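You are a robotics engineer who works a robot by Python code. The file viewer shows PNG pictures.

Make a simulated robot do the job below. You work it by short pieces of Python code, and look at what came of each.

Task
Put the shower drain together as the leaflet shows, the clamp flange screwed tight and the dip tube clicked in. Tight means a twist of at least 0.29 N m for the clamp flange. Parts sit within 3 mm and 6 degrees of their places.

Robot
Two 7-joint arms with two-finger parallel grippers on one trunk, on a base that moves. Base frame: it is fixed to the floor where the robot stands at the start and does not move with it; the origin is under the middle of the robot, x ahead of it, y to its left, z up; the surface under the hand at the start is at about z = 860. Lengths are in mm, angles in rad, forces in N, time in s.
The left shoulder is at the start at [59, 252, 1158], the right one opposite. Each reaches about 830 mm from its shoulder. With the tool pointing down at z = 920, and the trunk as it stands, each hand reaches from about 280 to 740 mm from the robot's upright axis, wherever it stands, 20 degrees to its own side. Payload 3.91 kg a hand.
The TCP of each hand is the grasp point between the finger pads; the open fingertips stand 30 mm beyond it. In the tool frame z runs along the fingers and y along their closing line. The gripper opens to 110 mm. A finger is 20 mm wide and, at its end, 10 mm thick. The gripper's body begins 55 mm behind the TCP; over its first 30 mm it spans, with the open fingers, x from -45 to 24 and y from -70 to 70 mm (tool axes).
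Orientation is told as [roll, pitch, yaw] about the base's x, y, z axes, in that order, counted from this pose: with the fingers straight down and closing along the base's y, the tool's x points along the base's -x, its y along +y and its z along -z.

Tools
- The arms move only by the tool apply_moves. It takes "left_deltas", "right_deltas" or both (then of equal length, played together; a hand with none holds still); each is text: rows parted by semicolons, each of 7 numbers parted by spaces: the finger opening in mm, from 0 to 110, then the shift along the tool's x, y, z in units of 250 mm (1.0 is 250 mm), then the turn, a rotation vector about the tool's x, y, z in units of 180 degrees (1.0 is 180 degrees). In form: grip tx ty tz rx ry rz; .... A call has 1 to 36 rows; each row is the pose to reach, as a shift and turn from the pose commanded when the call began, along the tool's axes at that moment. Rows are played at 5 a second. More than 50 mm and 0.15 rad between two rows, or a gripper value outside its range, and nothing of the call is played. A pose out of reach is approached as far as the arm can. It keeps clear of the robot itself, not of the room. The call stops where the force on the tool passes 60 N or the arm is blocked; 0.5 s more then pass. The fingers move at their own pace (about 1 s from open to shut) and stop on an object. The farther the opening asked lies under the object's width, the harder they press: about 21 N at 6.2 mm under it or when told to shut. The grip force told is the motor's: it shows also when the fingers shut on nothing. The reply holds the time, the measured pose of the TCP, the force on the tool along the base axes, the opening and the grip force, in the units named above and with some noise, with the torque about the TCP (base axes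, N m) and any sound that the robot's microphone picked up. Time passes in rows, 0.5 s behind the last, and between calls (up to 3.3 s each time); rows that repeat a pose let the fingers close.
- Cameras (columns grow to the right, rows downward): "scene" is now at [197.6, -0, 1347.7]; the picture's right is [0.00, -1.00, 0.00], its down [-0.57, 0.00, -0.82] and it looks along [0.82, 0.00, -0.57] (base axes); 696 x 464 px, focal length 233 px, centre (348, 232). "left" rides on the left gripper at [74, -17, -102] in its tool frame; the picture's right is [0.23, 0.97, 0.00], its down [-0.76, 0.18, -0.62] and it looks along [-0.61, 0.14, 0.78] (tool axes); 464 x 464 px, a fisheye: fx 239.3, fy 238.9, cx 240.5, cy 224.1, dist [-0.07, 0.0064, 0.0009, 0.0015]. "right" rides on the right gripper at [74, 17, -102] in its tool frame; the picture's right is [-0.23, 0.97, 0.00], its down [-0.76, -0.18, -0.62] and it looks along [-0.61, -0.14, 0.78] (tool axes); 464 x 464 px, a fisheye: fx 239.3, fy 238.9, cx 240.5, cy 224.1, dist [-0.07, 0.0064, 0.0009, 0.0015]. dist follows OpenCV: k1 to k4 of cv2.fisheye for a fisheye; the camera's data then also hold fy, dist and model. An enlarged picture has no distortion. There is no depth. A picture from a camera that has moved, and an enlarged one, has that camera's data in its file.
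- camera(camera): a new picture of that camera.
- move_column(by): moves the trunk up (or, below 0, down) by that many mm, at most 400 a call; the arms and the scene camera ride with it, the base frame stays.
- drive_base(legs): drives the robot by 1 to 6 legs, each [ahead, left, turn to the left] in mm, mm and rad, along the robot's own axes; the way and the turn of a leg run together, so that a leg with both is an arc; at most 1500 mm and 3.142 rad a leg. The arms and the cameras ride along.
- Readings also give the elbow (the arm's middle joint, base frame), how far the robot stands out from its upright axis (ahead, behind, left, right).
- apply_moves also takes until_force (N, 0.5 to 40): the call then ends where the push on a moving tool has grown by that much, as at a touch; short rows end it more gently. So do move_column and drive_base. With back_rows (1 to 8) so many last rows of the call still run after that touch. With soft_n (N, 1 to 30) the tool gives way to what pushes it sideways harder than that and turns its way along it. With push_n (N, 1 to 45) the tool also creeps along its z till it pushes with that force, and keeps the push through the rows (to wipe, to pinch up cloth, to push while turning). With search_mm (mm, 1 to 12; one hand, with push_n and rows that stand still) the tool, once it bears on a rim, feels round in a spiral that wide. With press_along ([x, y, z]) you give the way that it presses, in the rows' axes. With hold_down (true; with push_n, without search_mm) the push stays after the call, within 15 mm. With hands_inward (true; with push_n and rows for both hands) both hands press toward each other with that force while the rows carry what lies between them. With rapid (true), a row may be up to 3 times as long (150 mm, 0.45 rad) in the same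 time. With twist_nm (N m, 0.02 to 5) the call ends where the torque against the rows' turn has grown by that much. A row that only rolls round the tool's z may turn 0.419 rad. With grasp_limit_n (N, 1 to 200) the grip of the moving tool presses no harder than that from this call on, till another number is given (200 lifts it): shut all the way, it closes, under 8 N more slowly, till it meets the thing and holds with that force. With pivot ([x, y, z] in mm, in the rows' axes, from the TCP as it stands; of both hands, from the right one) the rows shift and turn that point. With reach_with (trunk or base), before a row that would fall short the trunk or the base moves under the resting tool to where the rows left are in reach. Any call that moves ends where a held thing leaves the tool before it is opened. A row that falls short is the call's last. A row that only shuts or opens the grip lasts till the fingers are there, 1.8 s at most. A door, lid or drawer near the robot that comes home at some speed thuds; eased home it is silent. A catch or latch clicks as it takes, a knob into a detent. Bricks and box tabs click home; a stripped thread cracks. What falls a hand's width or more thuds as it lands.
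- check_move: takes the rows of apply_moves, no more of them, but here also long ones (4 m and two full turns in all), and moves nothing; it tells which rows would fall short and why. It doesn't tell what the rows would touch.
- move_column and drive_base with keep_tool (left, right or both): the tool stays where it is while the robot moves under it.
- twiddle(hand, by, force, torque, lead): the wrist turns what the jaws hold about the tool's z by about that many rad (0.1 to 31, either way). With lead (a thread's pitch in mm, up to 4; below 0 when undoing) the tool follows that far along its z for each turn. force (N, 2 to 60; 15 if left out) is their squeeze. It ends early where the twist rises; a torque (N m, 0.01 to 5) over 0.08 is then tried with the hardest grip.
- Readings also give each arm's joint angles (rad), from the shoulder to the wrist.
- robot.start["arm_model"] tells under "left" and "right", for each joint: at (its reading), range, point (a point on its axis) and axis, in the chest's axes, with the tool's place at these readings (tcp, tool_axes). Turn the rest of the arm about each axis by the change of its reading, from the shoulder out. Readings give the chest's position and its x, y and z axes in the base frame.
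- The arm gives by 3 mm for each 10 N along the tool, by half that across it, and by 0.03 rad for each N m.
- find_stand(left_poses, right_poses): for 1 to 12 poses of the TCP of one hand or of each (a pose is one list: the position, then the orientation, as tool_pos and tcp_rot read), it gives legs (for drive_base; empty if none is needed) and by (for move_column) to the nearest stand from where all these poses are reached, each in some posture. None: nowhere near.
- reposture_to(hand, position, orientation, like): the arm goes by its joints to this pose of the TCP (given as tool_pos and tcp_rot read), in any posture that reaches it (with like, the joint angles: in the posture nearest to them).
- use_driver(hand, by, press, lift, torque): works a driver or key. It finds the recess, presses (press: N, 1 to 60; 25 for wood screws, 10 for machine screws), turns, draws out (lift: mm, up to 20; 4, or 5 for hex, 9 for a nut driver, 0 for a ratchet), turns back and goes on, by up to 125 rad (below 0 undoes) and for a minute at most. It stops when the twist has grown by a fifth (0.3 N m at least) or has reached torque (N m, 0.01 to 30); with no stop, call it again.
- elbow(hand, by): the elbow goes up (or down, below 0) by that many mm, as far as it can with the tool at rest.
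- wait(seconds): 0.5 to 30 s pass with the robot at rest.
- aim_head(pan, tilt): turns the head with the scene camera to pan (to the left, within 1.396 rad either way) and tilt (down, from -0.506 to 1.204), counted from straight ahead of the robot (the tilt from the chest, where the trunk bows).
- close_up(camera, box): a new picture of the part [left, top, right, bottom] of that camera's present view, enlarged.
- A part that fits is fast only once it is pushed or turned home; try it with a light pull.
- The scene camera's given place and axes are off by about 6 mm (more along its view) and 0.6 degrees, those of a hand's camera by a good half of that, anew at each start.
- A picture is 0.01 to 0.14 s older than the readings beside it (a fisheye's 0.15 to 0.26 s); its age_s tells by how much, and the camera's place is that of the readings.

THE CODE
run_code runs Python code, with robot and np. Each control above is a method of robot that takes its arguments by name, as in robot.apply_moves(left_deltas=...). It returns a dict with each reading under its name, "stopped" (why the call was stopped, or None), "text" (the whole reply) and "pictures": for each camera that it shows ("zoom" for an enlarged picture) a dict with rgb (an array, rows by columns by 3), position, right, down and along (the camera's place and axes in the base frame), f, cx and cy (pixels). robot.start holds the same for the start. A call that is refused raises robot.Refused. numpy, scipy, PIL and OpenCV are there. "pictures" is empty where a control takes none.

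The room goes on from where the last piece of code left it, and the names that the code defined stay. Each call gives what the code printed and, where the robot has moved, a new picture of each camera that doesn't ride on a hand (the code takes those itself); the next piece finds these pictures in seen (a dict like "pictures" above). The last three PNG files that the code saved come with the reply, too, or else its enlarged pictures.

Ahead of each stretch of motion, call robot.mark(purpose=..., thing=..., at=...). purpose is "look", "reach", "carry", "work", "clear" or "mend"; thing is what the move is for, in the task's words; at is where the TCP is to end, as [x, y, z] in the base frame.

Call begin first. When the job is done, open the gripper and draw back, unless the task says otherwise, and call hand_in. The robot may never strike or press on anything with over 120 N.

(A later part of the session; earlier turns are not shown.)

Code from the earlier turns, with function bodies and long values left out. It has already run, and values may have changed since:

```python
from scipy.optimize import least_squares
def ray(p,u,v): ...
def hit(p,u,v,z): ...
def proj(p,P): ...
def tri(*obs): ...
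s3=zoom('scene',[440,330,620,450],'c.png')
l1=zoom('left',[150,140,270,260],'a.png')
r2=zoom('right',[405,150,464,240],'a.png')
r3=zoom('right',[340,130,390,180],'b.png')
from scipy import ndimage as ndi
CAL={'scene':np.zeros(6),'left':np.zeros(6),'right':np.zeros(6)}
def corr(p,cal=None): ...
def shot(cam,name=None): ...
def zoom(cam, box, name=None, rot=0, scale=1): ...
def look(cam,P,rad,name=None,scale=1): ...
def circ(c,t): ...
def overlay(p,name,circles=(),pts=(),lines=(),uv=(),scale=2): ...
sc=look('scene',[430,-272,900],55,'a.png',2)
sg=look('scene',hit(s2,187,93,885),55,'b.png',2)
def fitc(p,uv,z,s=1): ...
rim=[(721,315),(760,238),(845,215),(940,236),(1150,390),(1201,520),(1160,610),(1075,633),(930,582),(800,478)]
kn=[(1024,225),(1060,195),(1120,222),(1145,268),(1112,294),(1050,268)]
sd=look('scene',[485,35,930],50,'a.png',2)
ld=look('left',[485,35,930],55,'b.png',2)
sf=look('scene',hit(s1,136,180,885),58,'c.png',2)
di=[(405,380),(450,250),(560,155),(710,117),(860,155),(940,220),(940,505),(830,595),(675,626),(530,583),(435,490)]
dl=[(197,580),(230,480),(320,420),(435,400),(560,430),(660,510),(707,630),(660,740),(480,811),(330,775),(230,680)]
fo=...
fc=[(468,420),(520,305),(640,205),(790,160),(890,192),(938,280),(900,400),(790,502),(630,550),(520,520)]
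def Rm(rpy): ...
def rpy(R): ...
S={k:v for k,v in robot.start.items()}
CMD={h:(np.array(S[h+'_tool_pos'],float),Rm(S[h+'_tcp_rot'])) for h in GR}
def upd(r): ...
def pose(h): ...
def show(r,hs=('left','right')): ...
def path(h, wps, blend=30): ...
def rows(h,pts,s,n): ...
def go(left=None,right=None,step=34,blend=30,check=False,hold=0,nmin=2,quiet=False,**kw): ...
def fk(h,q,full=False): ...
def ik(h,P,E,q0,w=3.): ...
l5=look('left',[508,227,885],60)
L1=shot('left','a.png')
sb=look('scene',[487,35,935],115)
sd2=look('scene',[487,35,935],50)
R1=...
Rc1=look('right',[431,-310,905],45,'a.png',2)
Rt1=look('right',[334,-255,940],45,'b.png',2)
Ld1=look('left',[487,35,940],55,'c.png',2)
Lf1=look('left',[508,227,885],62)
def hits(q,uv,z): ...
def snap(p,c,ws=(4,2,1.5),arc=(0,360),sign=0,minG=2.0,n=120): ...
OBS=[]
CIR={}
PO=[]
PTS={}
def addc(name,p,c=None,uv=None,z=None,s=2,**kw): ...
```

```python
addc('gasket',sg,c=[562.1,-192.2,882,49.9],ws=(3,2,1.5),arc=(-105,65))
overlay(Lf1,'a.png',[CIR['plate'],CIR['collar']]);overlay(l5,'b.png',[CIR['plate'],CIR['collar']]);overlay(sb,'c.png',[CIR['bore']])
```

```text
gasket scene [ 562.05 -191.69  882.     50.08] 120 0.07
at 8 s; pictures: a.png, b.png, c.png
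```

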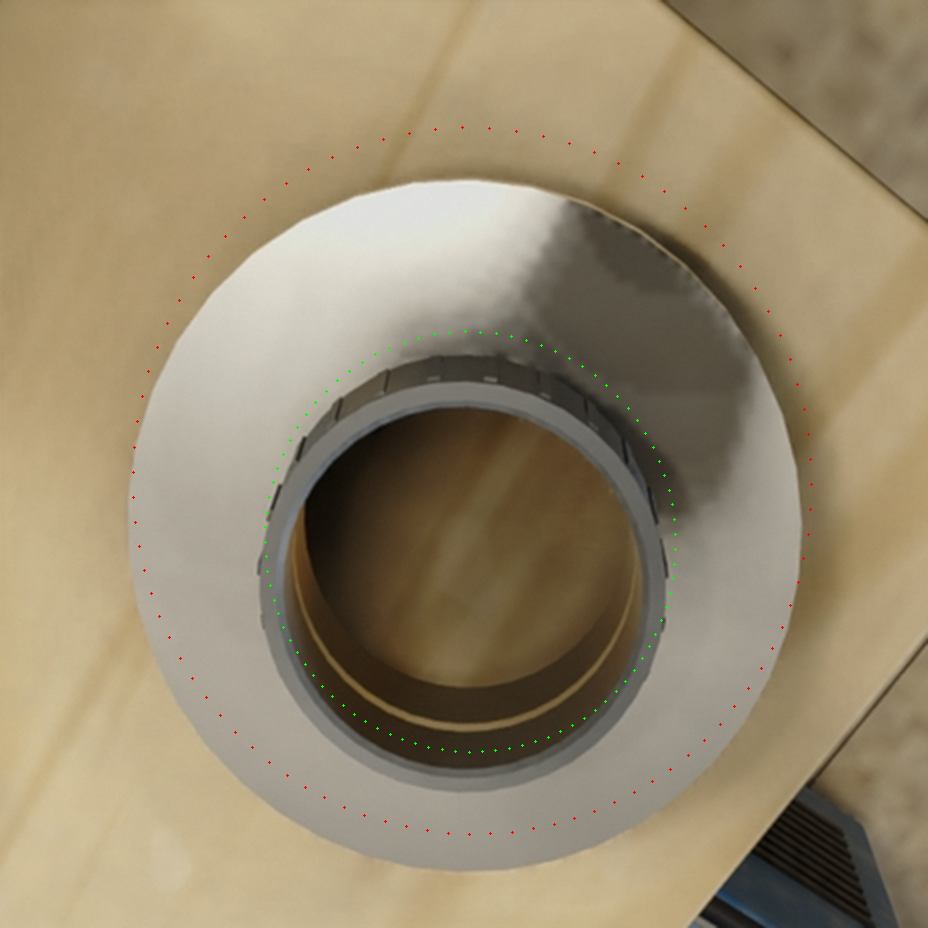

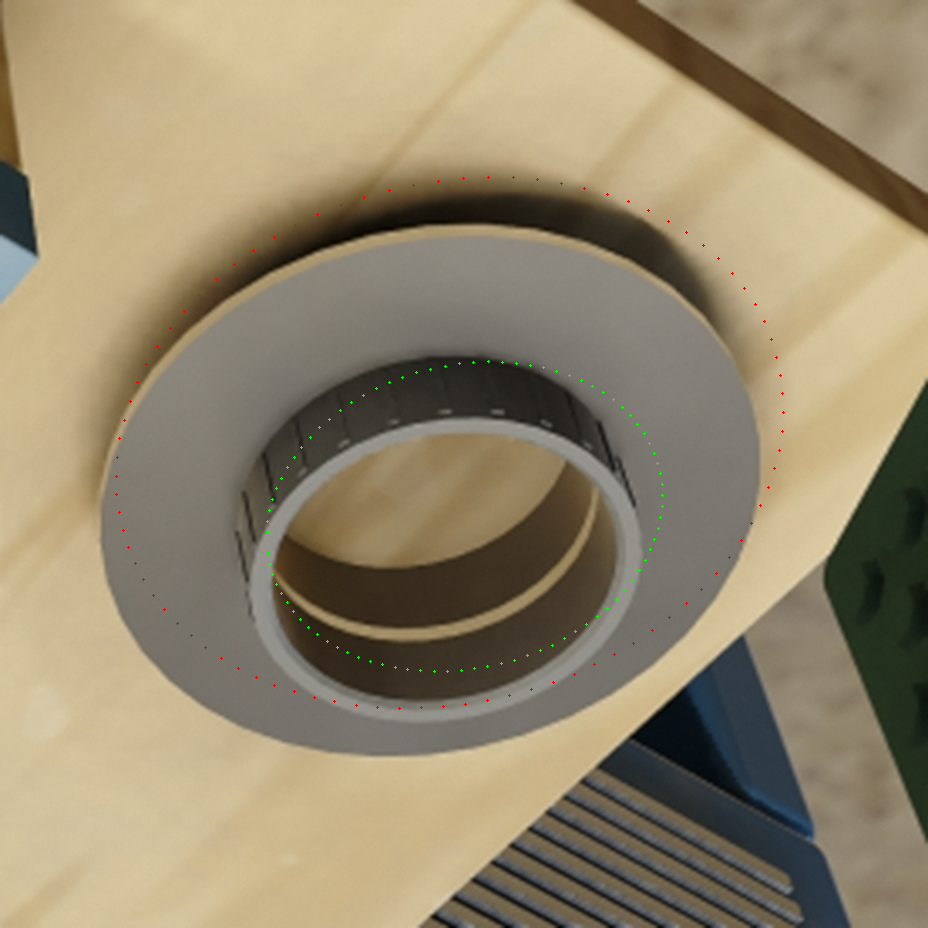

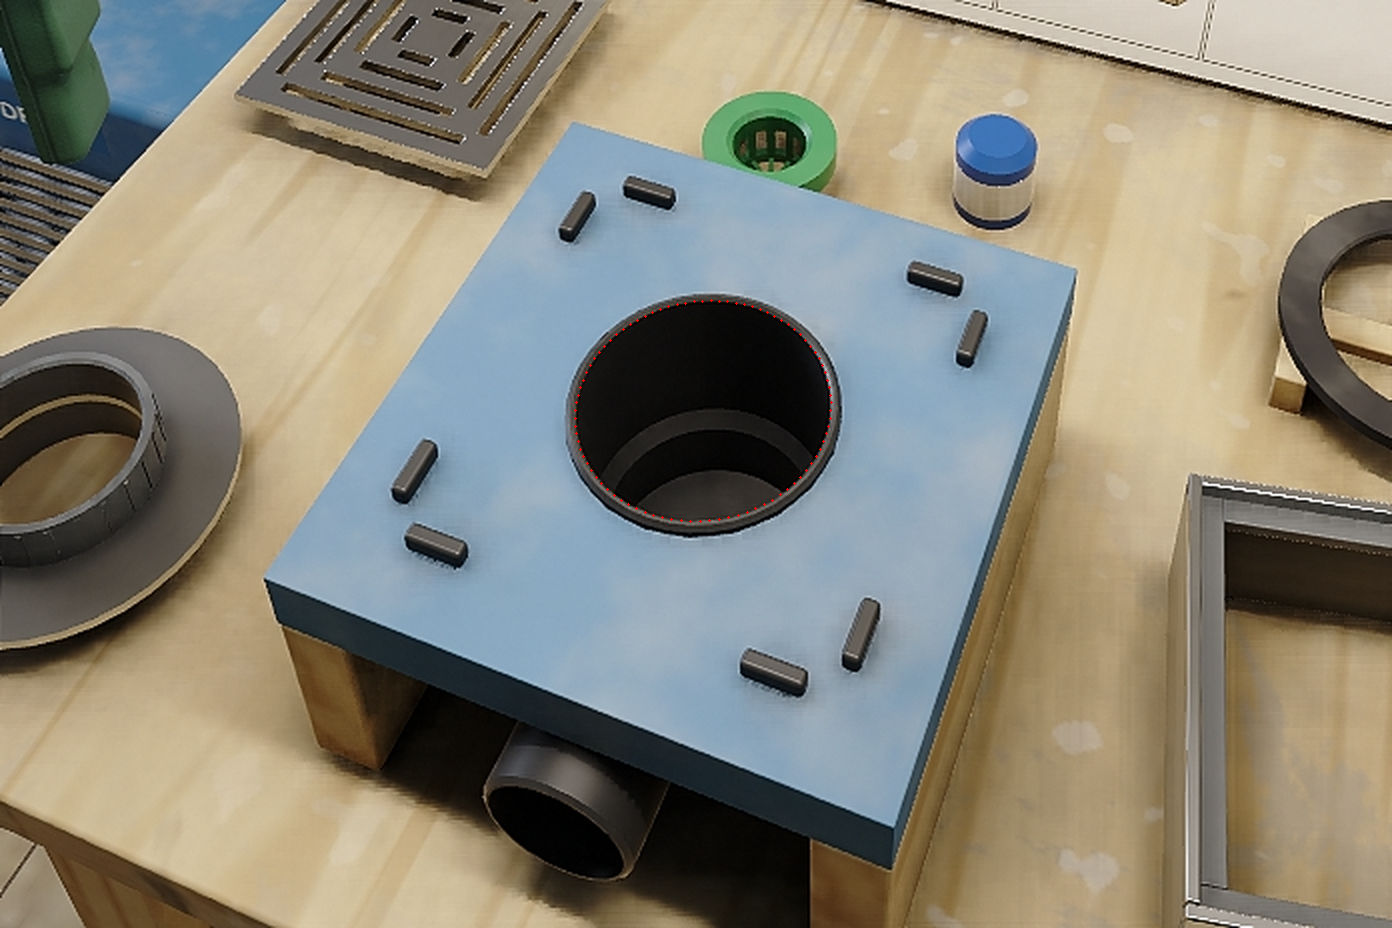

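```python
addc('plate',Lf1,uv=[(128,520),(465,181),(801,525),(470,871)],z=880,ws=(2,1.5))
addc('collar',Lf1,uv=[(261,585),(465,381),(666,590),(465,792)],z=896,ws=(2,1.5))
addc('plate',l5,uv=[(102,540),(250,298),(470,237),(759,465),(620,690),(390,757)],z=880,ws=(2,1.5))
addc('collar',l5,uv=[(251,590),(470,417),(641,550),(425,722)],z=896,ws=(2,1.5))
addc('bore',r2,uv=[(206,300),(240,256),(305,235),(326,248),(290,292),(225,314)],z=945,s=1,sign=1,ws=(2,1.5,1))
addc('gasket',Ld1,uv=[(58,720),(110,810),(200,880),(300,913),(350,895)],z=882,ws=(3,2,1.5),arc=(-150,0))
def addp(name,p,u,v,z=None,s=1):
    PO.append((name,p,np.array([u/s,v/s])))
    if name not in PTS: PTS[name]=hit(corr(p),u/s,v/s,z)
for n,uv in dict(bNL=(264,579),bFL=(573,123),bFR=(1077,270),bNR=(894,827)).items(): addp(n,sb,*uv,943,2)
for n,uv in dict(bNL=(868,695),bFR=(337,838),bNR=(191,215)).items(): addp(n,Ld1,*uv,943,2)
for n,uv in dict(bNL=(436,254),bFR=(37,322),bNR=(161,94),bFL=(282,433)).items(): addp(n,l1,*uv,943)
for n,uv in dict(bFR=(77,351),bNR=(266,150),bFL=(257,371)).items(): addp(n,r2,*uv,943)
EXTRA=[]
def key(p): return (p['cam'],)+tuple(np.round(np.array(p['position'])/8).astype(int))
def BA(same=(('cuprim','knob'),('plate','collar')),verbose=True):
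    cn=list(CIR);pn=list(PTS);cams=list(CAL)
    x0=np.r_[np.concatenate([CAL[c] for c in cams]),np.concatenate([CIR[n] for n in cn]),np.concatenate([PTS[n] for n in pn])]
    def un(x):
        return {c:x[6*i:6*i+6] for i,c in enumerate(cams)},{n:x[18+4*i:22+4*i] for i,n in enumerate(cn)},{n:x[18+4*len(cn)+3*i:21+4*len(cn)+3*i] for i,n in enumerate(pn)}
    def f(x,det=False):
        cal,C,P=un(x);res=[]
        for n,p,uv in OBS:
            X=hits(corr(p,cal),uv,C[n][2]);e=np.hypot(X[:,0]-C[n][0],X[:,1]-C[n][1])-C[n][3]
            res.append(e/0.2*np.sqrt(4/len(e)))
            if det: print(n,p['cam'],round(float(np.sqrt((e**2).mean())),2),end=' | ')
        for n,p,uv in PO:
            o,d=ray(corr(p,cal),*uv);e=np.cross(d,P[n]-o);res.append(e/0.5)
            if det: print(n,p['cam'],round(float(np.linalg.norm(e)),2),end=' | ')
        for c in cams:
            k=1 if c=='scene' else 0.55
            res.append(cal[c]/(k*np.array([4,4,6,.007,.007,.007])))
        for a,b in same: res.append((C[a][:2]-C[b][:2])/0.1)
        zs=np.array([P[n][2] for n in ('bNL','bFL','bFR','bNR')]);res.append((zs-zs.mean())/0.1)
        for g in EXTRA: res.append(np.atleast_1d(g(cal,C,P)))
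        return np.concatenate(res)
    r=least_squares(f,x0,x_scale='jac');cal,C,P=un(r.x);CAL.update(cal);CIR.update(C);PTS.update(P)
    sd_=np.sqrt(np.diag(np.linalg.pinv(r.jac.T@r.jac)));sc_,sC,sP=un(sd_)
    if verbose:
        f(r.x,True);print()
        for c in cams: print(c,cal[c][:3],cal[c][3:]*1000,sc_[c][:3],sc_[c][3:]*1000)
        for n in cn: print(n,C[n].round(2),sC[n].round(2))
        for n in pn: print(n,P[n].round(2))
BA()
```

```text
plate left [516.51 228.17 880.    51.94] 114 0.07
collar left [516.6 228.1 896.   30.1] 104 0.05
plate left [520.36 228.69 880.    51.73] 110 0.08
collar left [520.48 228.74 896.    29.99] 117 0.07
bore right [486.2   37.4  945.    33.29] 89 0.16
gasket left [ 572.25 -192.96  882.     50.66] 111 0.1
cuprim scene 0.08 | knob scene 0.07 | cuprim right 0.1 | knob right 0.08 | tube right 0.08 | tube right 0.07 | tube scene 0.09 | bore scene 0.13 | bore scene 0.09 | bore left 0.08 | bore left 0.22 | plate scene 0.1 | collar scene 0.09 | gasket scene 0.07 | plate left 0.13 | collar left 0.07 | plate left 0.09 | collar left 0.1 | bore right 0.18 | gasket left 0.11 | bNL scene 0.36 | bFL scene 0.12 | bFR scene 0.24 | bNR scene 0.25 | bNL left 0.11 | bFR left 0.13 | bNR left 0.47 | bNL left 0.23 | bFR left 0.81 | bNR left 0.4 | bFL left 0.4 | bFR right 0.61 | bNR right 0.65 | bFL right 0.46 | 
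scene [-0.642 -3.352  1.095] [-4.303 -2.797 -6.053] [1.712 1.714 1.884] [1.701 1.586 1.48 ]
left [-0.236 -5.748 -3.855] [ 4.393  5.489 -1.81 ] [1.413 1.481 2.017] [1.021 0.734 1.466]
right [ 0.788  1.255 -2.03 ] [-1.397 -4.97  -0.398] [1.279 1.381 1.853] [2.016 1.327 1.345]
cuprim [ 434.37 -310.31  905.18   28.03] [1.31 1.07 1.99 0.09]
knob [ 434.38 -310.26  946.47    6.53] [1.31 1.07 1.96 0.07]
tube [ 338.29 -255.93  949.91   28.97] [1.32 1.18 1.85 0.08]
bore [487.25  35.33 945.74  33.2 ] [1.53 1.32 1.93 0.05]
plate [507.06 227.03 883.43  51.07] [1.57 1.34 2.01 0.08]
collar [507.09 226.98 899.52  29.57] [1.57 1.34 2.   0.07]
gasket [ 565.18 -191.38  881.2    50.45] [1.62 1.28 2.17 0.27]
bNL [439.72 138.17 942.59]
bFL [590.02  82.81 942.58]
bFR [534.59 -67.34 942.59]
bNR [384.51 -12.35 942.59]
at 8 s; pictures: none, as the robot has not moved
```

```python
def tips(h,gap=None,ps=None):
    P,R=ps or pose(h);g=(gap or S[h+'_finger_gap'])/2
    return [P+R@np.array([x,y,30]) for y in (-g,g) for x in (-10,10)]
PR1=pose('right');PL1=pose('left')
T=tips('right')
sR=look('scene',np.mean(T,0)+[0,0,10],65);overlay(sR,'a.png',pts=T)
fa=look('right',np.mean(T[:2],0),22);overlay(fa,'b.png',pts=T)
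fb_=look('right',np.mean(T[2:],0),22);overlay(fb_,'c.png',pts=T)
```

```text
at 8 s; pictures: a.png, b.png, c.png
```

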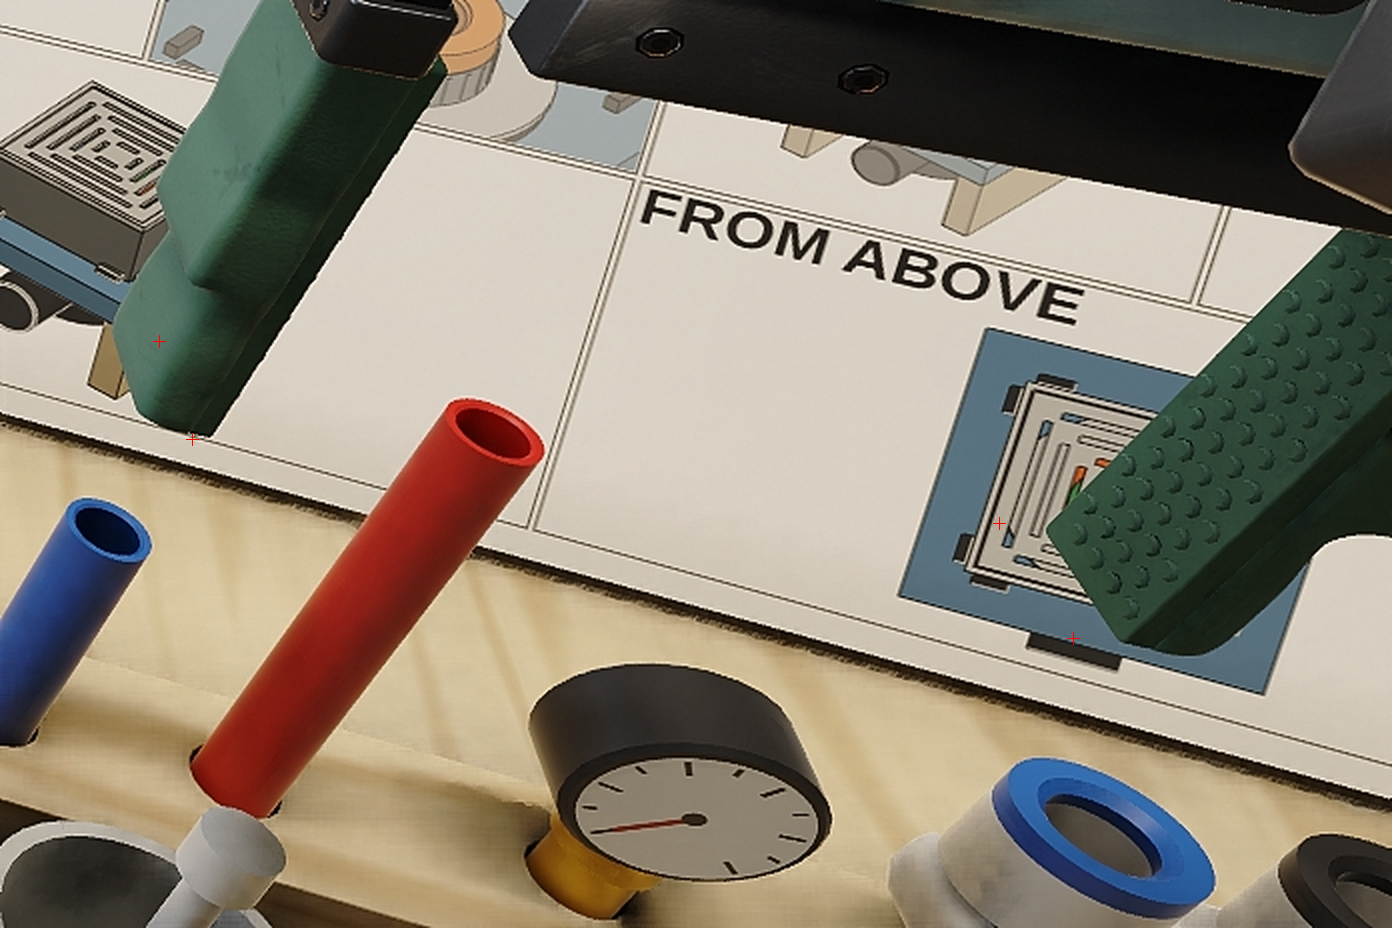

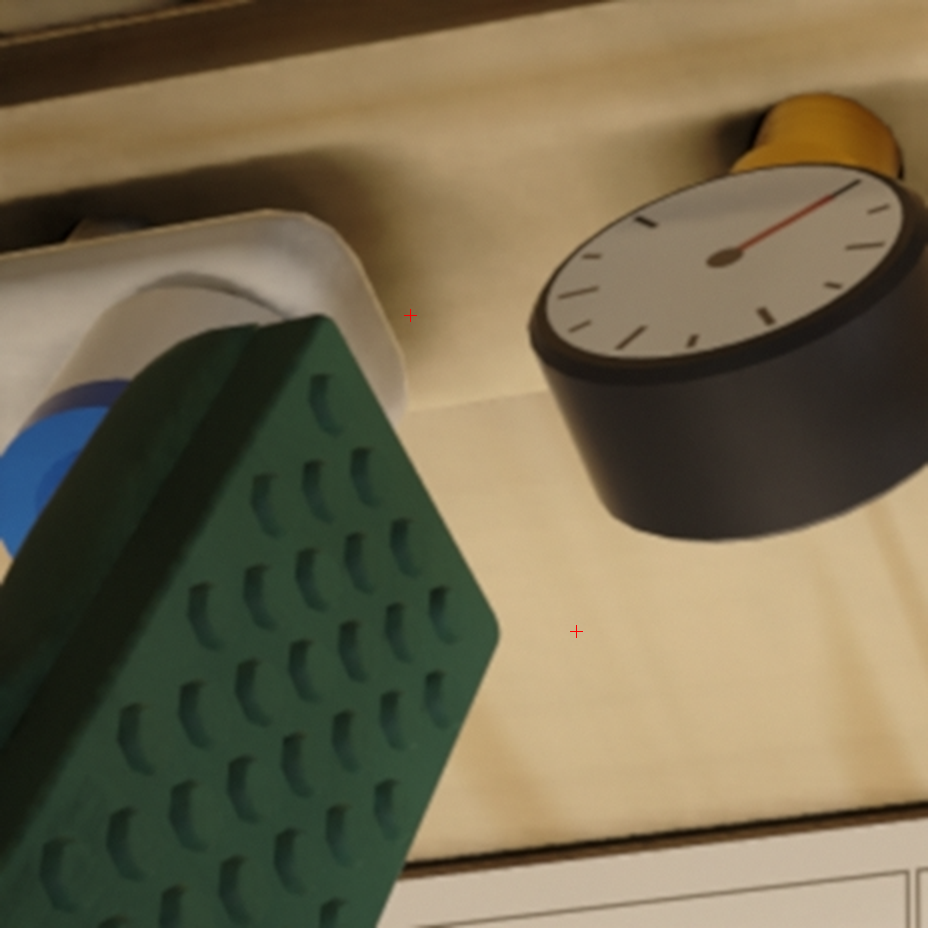

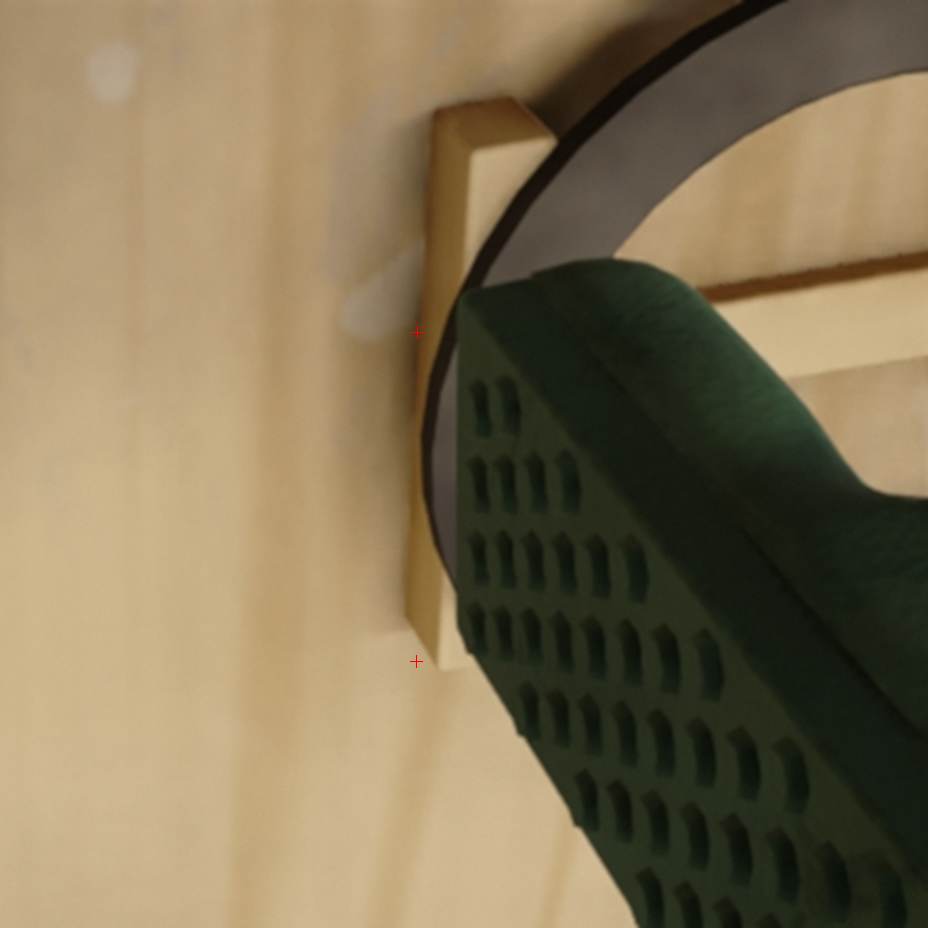

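```python
T=tips('left')
sL=look('scene',np.mean(T,0)+[0,0,10],55);overlay(sL,'a.png',pts=T)
fc_=look('left',np.mean(T[:2],0),22);overlay(fc_,'b.png',pts=T)
fd_=look('left',np.mean(T[2:],0),22);overlay(fd_,'c.png',pts=T)
```

```text
at 8 s; pictures: a.png, b.png, c.png
```

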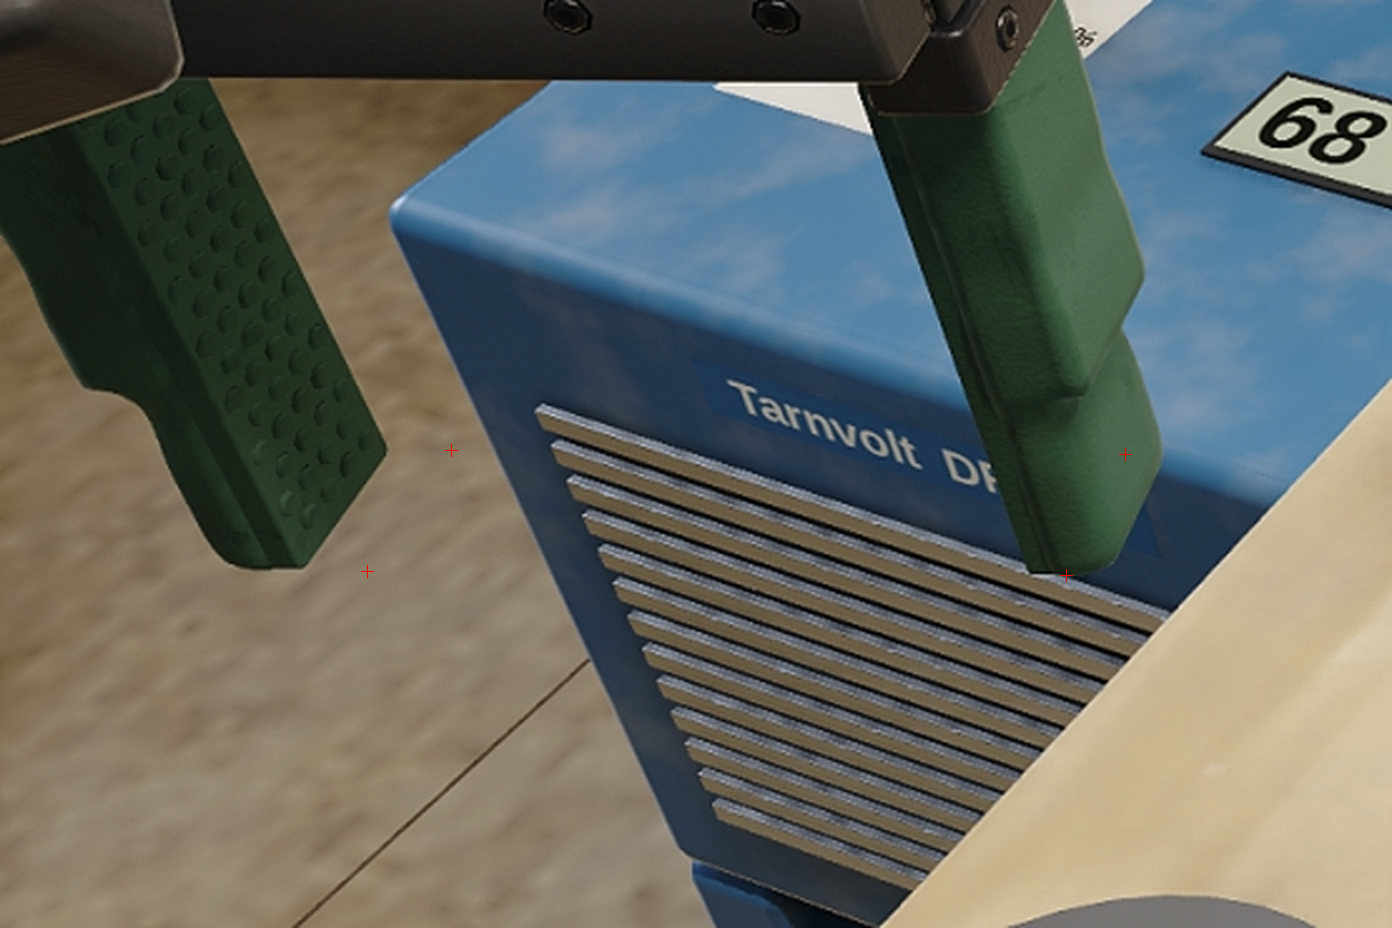

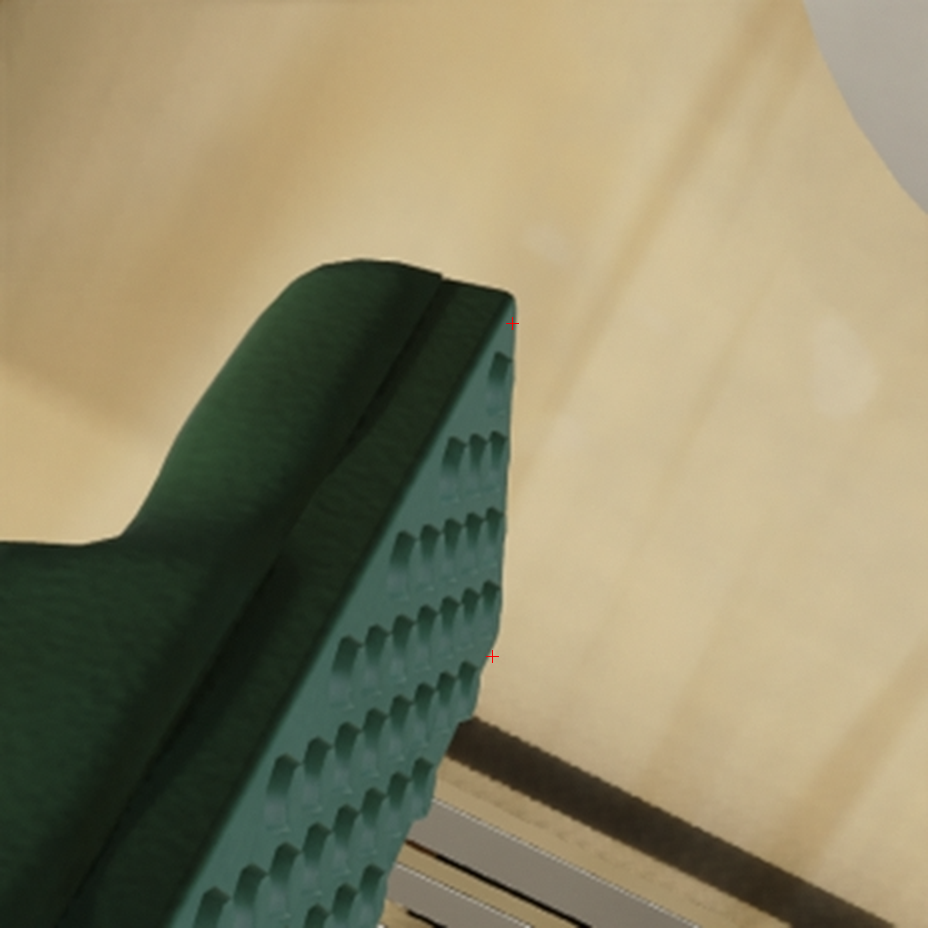

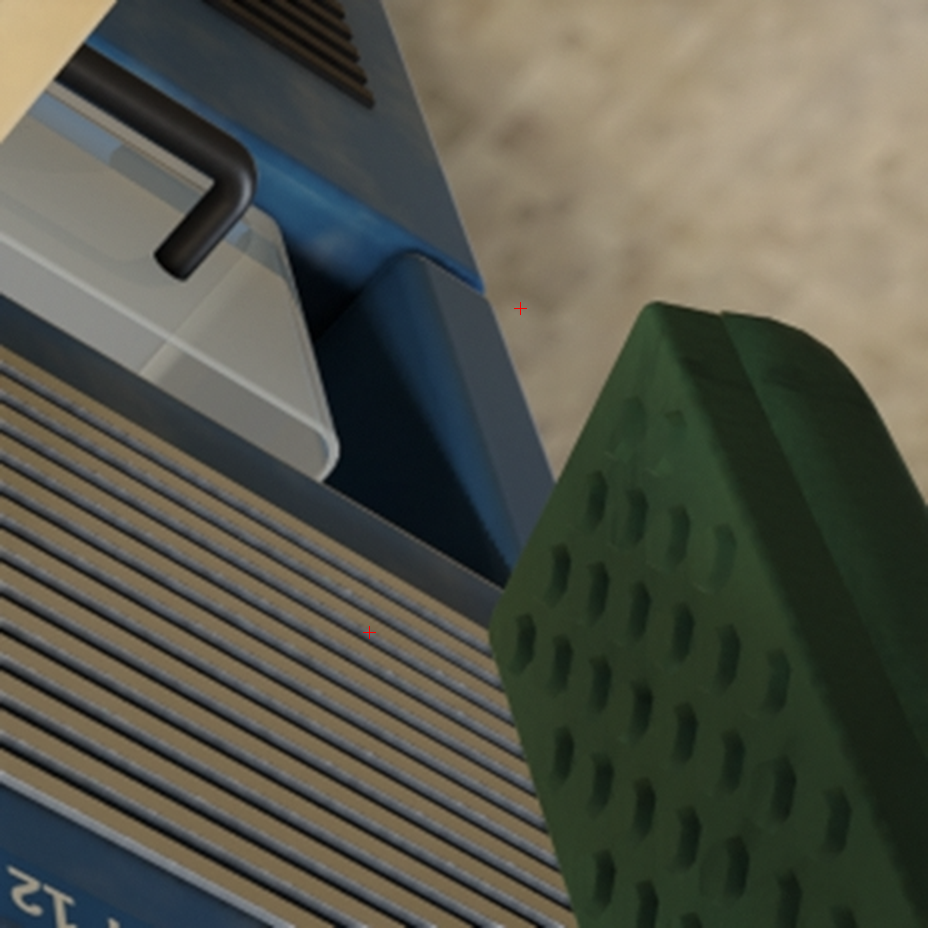

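```python
PTS['fing']=np.array([10.,1.,30.])
FO=[(fa,PR1,109.9,1,-1,328,312),(fa,PR1,109.9,-1,-1,504,633),(fb_,PR1,109.9,1,1,457,291),(fb_,PR1,109.9,-1,1,457,630),
(sR,PR1,109.9,-1,-1,1045,528),(sR,PR1,109.9,1,-1,1123,645),(sR,PR1,109.9,1,1,213,437),
(sL,PL1,84.2,-1,1,389,451),(sL,PL1,84.2,1,1,304,570),(sL,PL1,84.2,1,-1,1027,574),
(fc_,PL1,84.2,1,-1,517,292),(fc_,PL1,84.2,-1,-1,499,640),(fd_,PL1,84.2,1,1,650,298),(fd_,PL1,84.2,-1,1,486,630)]
def fres(cal,C,P):
    w,dl,ln=P['fing'];res=[(w-10)/0.5,(dl-1)/1.5,(ln-30)/1]
    for p,(Pp,R),g,sx,sy,u,v in FO:
        X=Pp+R@np.array([sx*w,sy*(g/2+dl),ln]);o,d=ray(corr(p,cal),u/2,v/2)
        res+=list(np.cross(d,X-o)/(0.5 if p['cam']=='scene' else 0.25))
    return np.array(res)
EXTRA[:]=[fres]
BA();print(fres(CAL,CIR,PTS).reshape(-1,3).round(1))
```

```text
cuprim scene 0.1 | knob scene 0.1 | cuprim right 0.14 | knob right 0.09 | tube right 0.07 | tube right 0.06 | tube scene 0.1 | bore scene 0.14 | bore scene 0.1 | bore left 0.11 | bore left 0.23 | plate scene 0.12 | collar scene 0.11 | gasket scene 0.06 | plate left 0.14 | collar left 0.08 | plate left 0.1 | collar left 0.1 | bore right 0.21 | gasket left 0.11 | bNL scene 0.49 | bFL scene 0.18 | bFR scene 0.36 | bNR scene 0.22 | bNL left 0.19 | bFR left 0.3 | bNR left 0.48 | bNL left 0.26 | bFR left 0.82 | bNR left 0.23 | bFL left 0.42 | bFR right 0.64 | bNR right 0.54 | bFL right 0.65 | 
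scene [ 0.787 -2.843  8.283] [-6.088 -1.473 -4.994] [0.72  0.913 0.631] [1.332 1.149 0.641]
left [-3.618 -5.269  2.96 ] [ 4.641  6.158 -0.596] [0.163 0.567 0.896] [0.621 0.507 0.67 ]
right [2.366 1.791 4.131] [-0.967 -8.331  0.6  ] [0.171 0.597 0.822] [1.394 0.533 0.719]
cuprim [ 438.34 -311.66  900.85   27.99] [0.29 0.24 1.04 0.08]
knob [ 438.37 -311.59  942.14    6.52] [0.28 0.24 1.01 0.07]
tube [ 342.52 -257.06  945.89   28.9 ] [0.27 0.22 0.94 0.06]
bore [492.24  33.46 940.7   33.16] [0.41 0.2  1.   0.05]
plate [512.1  225.05 878.62  51.03] [0.38 0.2  1.06 0.07]
collar [512.13 224.99 894.73  29.55] [0.38 0.2  1.05 0.06]
gasket [ 570.14 -193.65  875.32   50.52] [0.65 0.43 1.24 0.25]
bNL [444.85 136.29 937.57]
bFL [594.96  80.69 937.55]
bFR [539.36 -69.16 937.56]
bNR [389.52 -14.06 937.57]
fing [ 9.77  0.66 29.05]
[[-0.5 -0.2 -1. ]
 [ 0.3  0.9 -0.5]
 [ 0.2  0.7 -0.5]
 [ 0.3 -0.8  0. ]
 [-0.3 -1.1 -0.3]
 [-0.1 -0.1  0.1]
 [-0.2 -0.5  0.5]
 [ 0.8  0.2  0.5]
 [-0.1 -0.2 -0.2]
 [-0.   0.1  0. ]
 [-0.2 -0.1 -0.2]
 [ 0.4  0.1  0.2]
 [-0.1  0.6 -0.2]
 [-0.3 -0.1 -0.2]
 [-0.3 -0.3 -0.3]]
at 8 s; pictures: none, as the robot has not moved
```

```python
cupP=[438.35,-311.6,955]
robot.mark(purpose='reach',thing='trap cup',at=cupP)
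r=go(right=[([438.35,-311.6,1010],[0,0,-0.3],44),(cupP,[0,0,-0.3],34)],step=22)
Rc2=look('right',[438.35,-311.6,925],45);overlay(Rc2,'a.png',[CIR['knob'],CIR['cuprim']],pts=tips('right'))
zoom('scene',[560,170,696,300],'b.png')
```

```text
time: 10.3
right_tool_pos: [438.1, -311.9, 954.0]
right_tcp_rot: [-0.008, 0.003, -0.291]
right_force: [0.7, -0.4, -0.2]
right_moment: [-0.02, 0.07, 0.01]
right_finger_gap: 33.5
right_grip_force: 0.1
right_joint angles: [2.019, 1.119, -1.628, 2.047, -1.585, 1.534, -1.922]
right_elbow: [230.6, -536.9, 1160.6]
right joints allow a turn about the tool's z of: [4.887, -1.047]
robot x, y, heading: [3.4, 0.8, -0.002]
chest position: [40.7, 0.5, 1165.0]
at 10 s; pictures: scene, a.png, b.png
```

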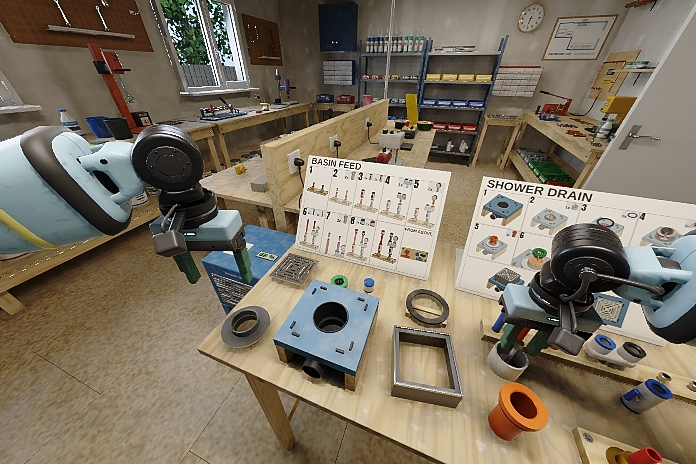

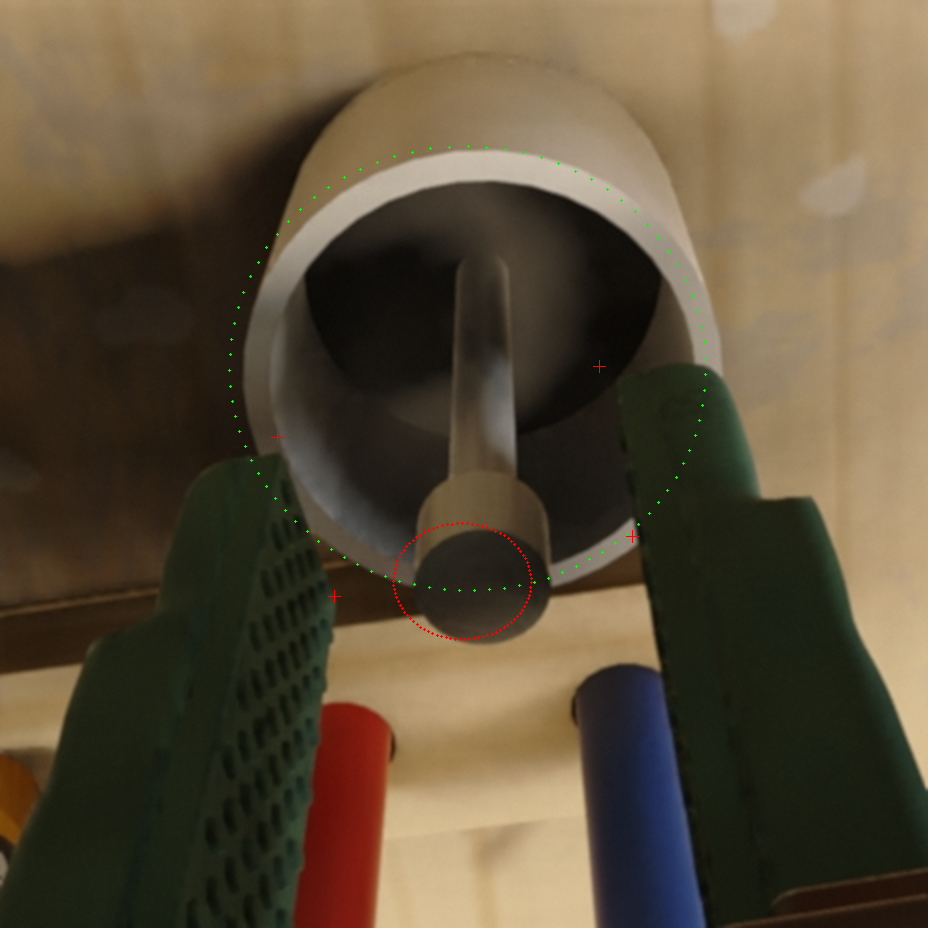

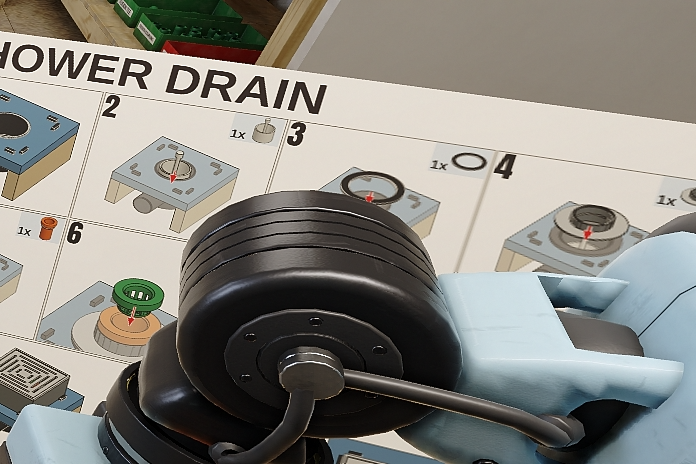

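```python
r=robot.camera(camera='right');print(r.keys(), r['text'])
CT={}
for h,p,ps in (('right',R1,PR1),('left',L1,PL1)):
    Rc=np.stack([p['right'],p['down'],p['along']],1)
    CT[h]=(ps[1].T@(p['position']-ps[0]),ps[1].T@Rc);print(CT[h])
def toolfrom(p):
    t,Rt=CT[p['cam']];R=np.stack([p['right'],p['down'],p['along']],1)@Rt.T
    U,_,V=np.linalg.svd(R);R=U@V
    return p['position']-R@t,R
a=toolfrom(Rc2);print(a[0],rpy(a[1]))
for i in range(3):
    Rc2=look('right',[438.35,-311.6,925],45);a=toolfrom(Rc2);print(a[0],rpy(a[1]))
overlay(Rc2,'a.png',[CIR['knob'],CIR['cuprim']],pts=tips('right',ps=a))
print({k:v for k,v in shot('scene').items() if k!='rgb'})
```

```text
dict_keys(['stopped', 'text', 'taken', 'pictures']) taken
(array([  75.448,   16.629, -101.418]), array([[-0.225, -0.762, -0.608],
       [ 0.974, -0.175, -0.141],
       [ 0.001, -0.624,  0.782]]))
(array([  73.29 ,  -14.277, -101.925]), array([[ 0.228, -0.763, -0.605],
       [ 0.974,  0.178,  0.142],
       [-0.001, -0.622,  0.783]]))
[ 439.116 -311.653  953.87 ] [-0.004  0.004 -0.294]
[ 439.116 -311.653  953.87 ] [-0.004  0.004 -0.294]
[ 439.116 -311.653  953.87 ] [-0.004  0.004 -0.294]
[ 439.116 -311.653  953.87 ] [-0.004  0.004 -0.294]
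{'position': array([ 198.1,    0.1, 1346.7]), 'right': array([ 0., -1.,  0.]), 'down': array([-0.567,  0.   , -0.824]), 'along': array([ 0.824,  0.   , -0.567]), 'f': 233.2, 'cx': 348.0, 'cy': 232.0, 'age_s': 0.044, 'cam': 'scene'}
at 10 s; pictures: a.png
```

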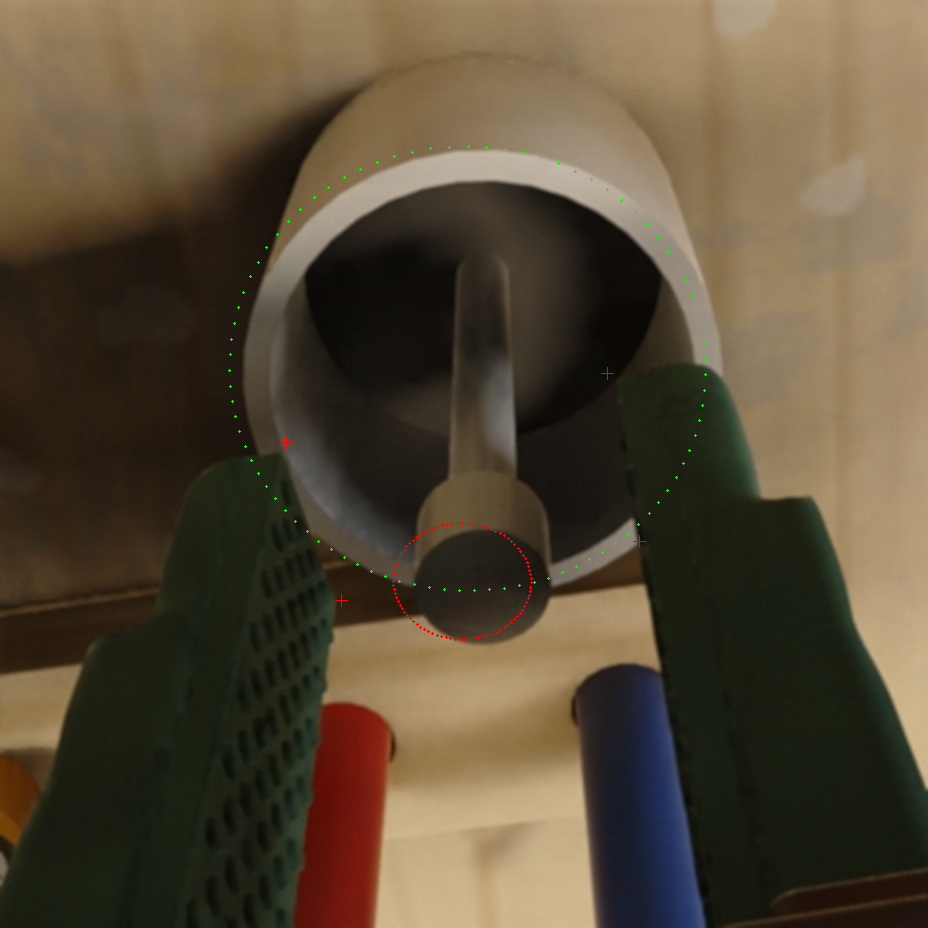

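```python
def orth(R):
    U,_,V=np.linalg.svd(R);return U@V
RtR=orth(np.array([[-0.226,-0.762,-0.607],[0.974,-0.177,-0.141],[0,-0.623,0.782]]))
RtL=orth(np.array([[0.226,-0.762,-0.607],[0.974,0.177,0.141],[0,-0.623,0.782]]))
CT={'right':(np.array([74,17,-102.]),RtR),'left':(np.array([74,-17,-102.]),RtL)}
PR1c=toolfrom(R1);PL1c=toolfrom(fc_)
print(PR1c[0],rpy(PR1c[1]),PL1c[0],rpy(PL1c[1]),toolfrom(L1)[0],toolfrom(Rc2)[0])
FO=[(o[0],PR1c if o[2]>100 else PL1c)+tuple(o[2:]) for o in FO]
addc('cuprim',Rc2,uv=[(244,380),(300,225),(480,150),(660,230),(720,360)],z=901,ws=(3,2,1.5),arc=(80,270))
addc('knob',Rc2,uv=[(414,588),(482,528),(551,588),(482,643)],z=942,ws=(2,1.5))
BA();print(fres(CAL,CIR,PTS).reshape(-1,3).round(1))
```

```text
[ 426.682 -312.139 1084.671] [ 0.004 -0.    -0.301] [ 501.328  229.355 1060.696] [-0.001  0.002  0.001] [ 501.306  229.214 1060.801] [ 437.695 -311.609  953.349]
cuprim right [ 439.74 -310.41  901.     28.21] 103 0.04
knob right [ 439.92 -310.28  942.      6.51] 116 0.04
cuprim scene 0.19 | knob scene 0.08 | cuprim right 0.46 | knob right 0.47 | tube right 0.24 | tube right 0.15 | tube scene 0.13 | bore scene 0.19 | bore scene 0.17 | bore left 0.08 | bore left 0.25 | plate scene 0.12 | collar scene 0.13 | gasket scene 0.07 | plate left 0.22 | collar left 0.13 | plate left 0.14 | collar left 0.15 | bore right 0.22 | gasket left 0.11 | cuprim right 0.44 | knob right 0.46 | bNL scene 0.34 | bFL scene 0.09 | bFR scene 0.49 | bNR scene 0.07 | bNL left 0.14 | bFR left 0.26 | bNR left 0.59 | bNL left 0.2 | bFR left 0.85 | bNR left 0.56 | bFL left 0.3 | bFR right 0.77 | bNR right 0.63 | bFL right 0.28 | 
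scene [-1.549 -2.503  5.991] [-5.041 -0.442 -4.199] [0.694 0.906 0.628] [1.274 1.098 0.565]
left [-0.726 -4.488  2.139] [5.999 5.202 0.23 ] [0.162 0.567 0.889] [0.601 0.481 0.582]
right [0.994 0.132 3.776] [ 0.217 -4.391  3.525] [0.157 0.567 0.806] [0.867 0.479 0.564]
cuprim [ 436.84 -310.22  901.13   27.85] [0.26 0.21 1.01 0.07]
knob [ 436.82 -310.16  942.58    6.5 ] [0.26 0.21 0.98 0.06]
tube [ 340.99 -256.03  945.47   28.96] [0.24 0.19 0.94 0.06]
bore [491.27  35.63 941.27  33.23] [0.39 0.19 1.   0.05]
plate [511.55 227.61 878.75  51.15] [0.37 0.19 1.05 0.07]
collar [511.59 227.55 894.89  29.61] [0.37 0.19 1.04 0.06]
gasket [ 569.01 -192.11  875.84   50.62] [0.63 0.41 1.22 0.25]
bNL [443.97 138.7  938.08]
bFL [594.25  82.91 938.07]
bFR [538.4  -67.27 938.07]
bNR [388.33 -11.89 938.09]
fing [ 9.83  1.08 29.71]
[[-0.3  0.1 -0.3]
 [-1.6 -0.  -0.5]
 [-1.7 -0.5 -0.4]
 [ 0.7 -0.8  0.3]
 [ 0.2 -1.2  0. ]
 [ 0.5  0.8 -0.7]
 [ 0.3  0.5 -0.4]
 [ 1.6  1.9 -0.4]
 [-0.6  0.2 -0.4]
 [-0.6  0.5 -0.2]
 [-1.2  0.  -1. ]
 [ 1.6 -0.7  1. ]
 [ 1.3  0.4  0.8]
 [-0.8 -0.1 -0.5]
 [-0.5  0.2 -0.2]]
at 10 s; pictures: none, as the robot has not moved
```

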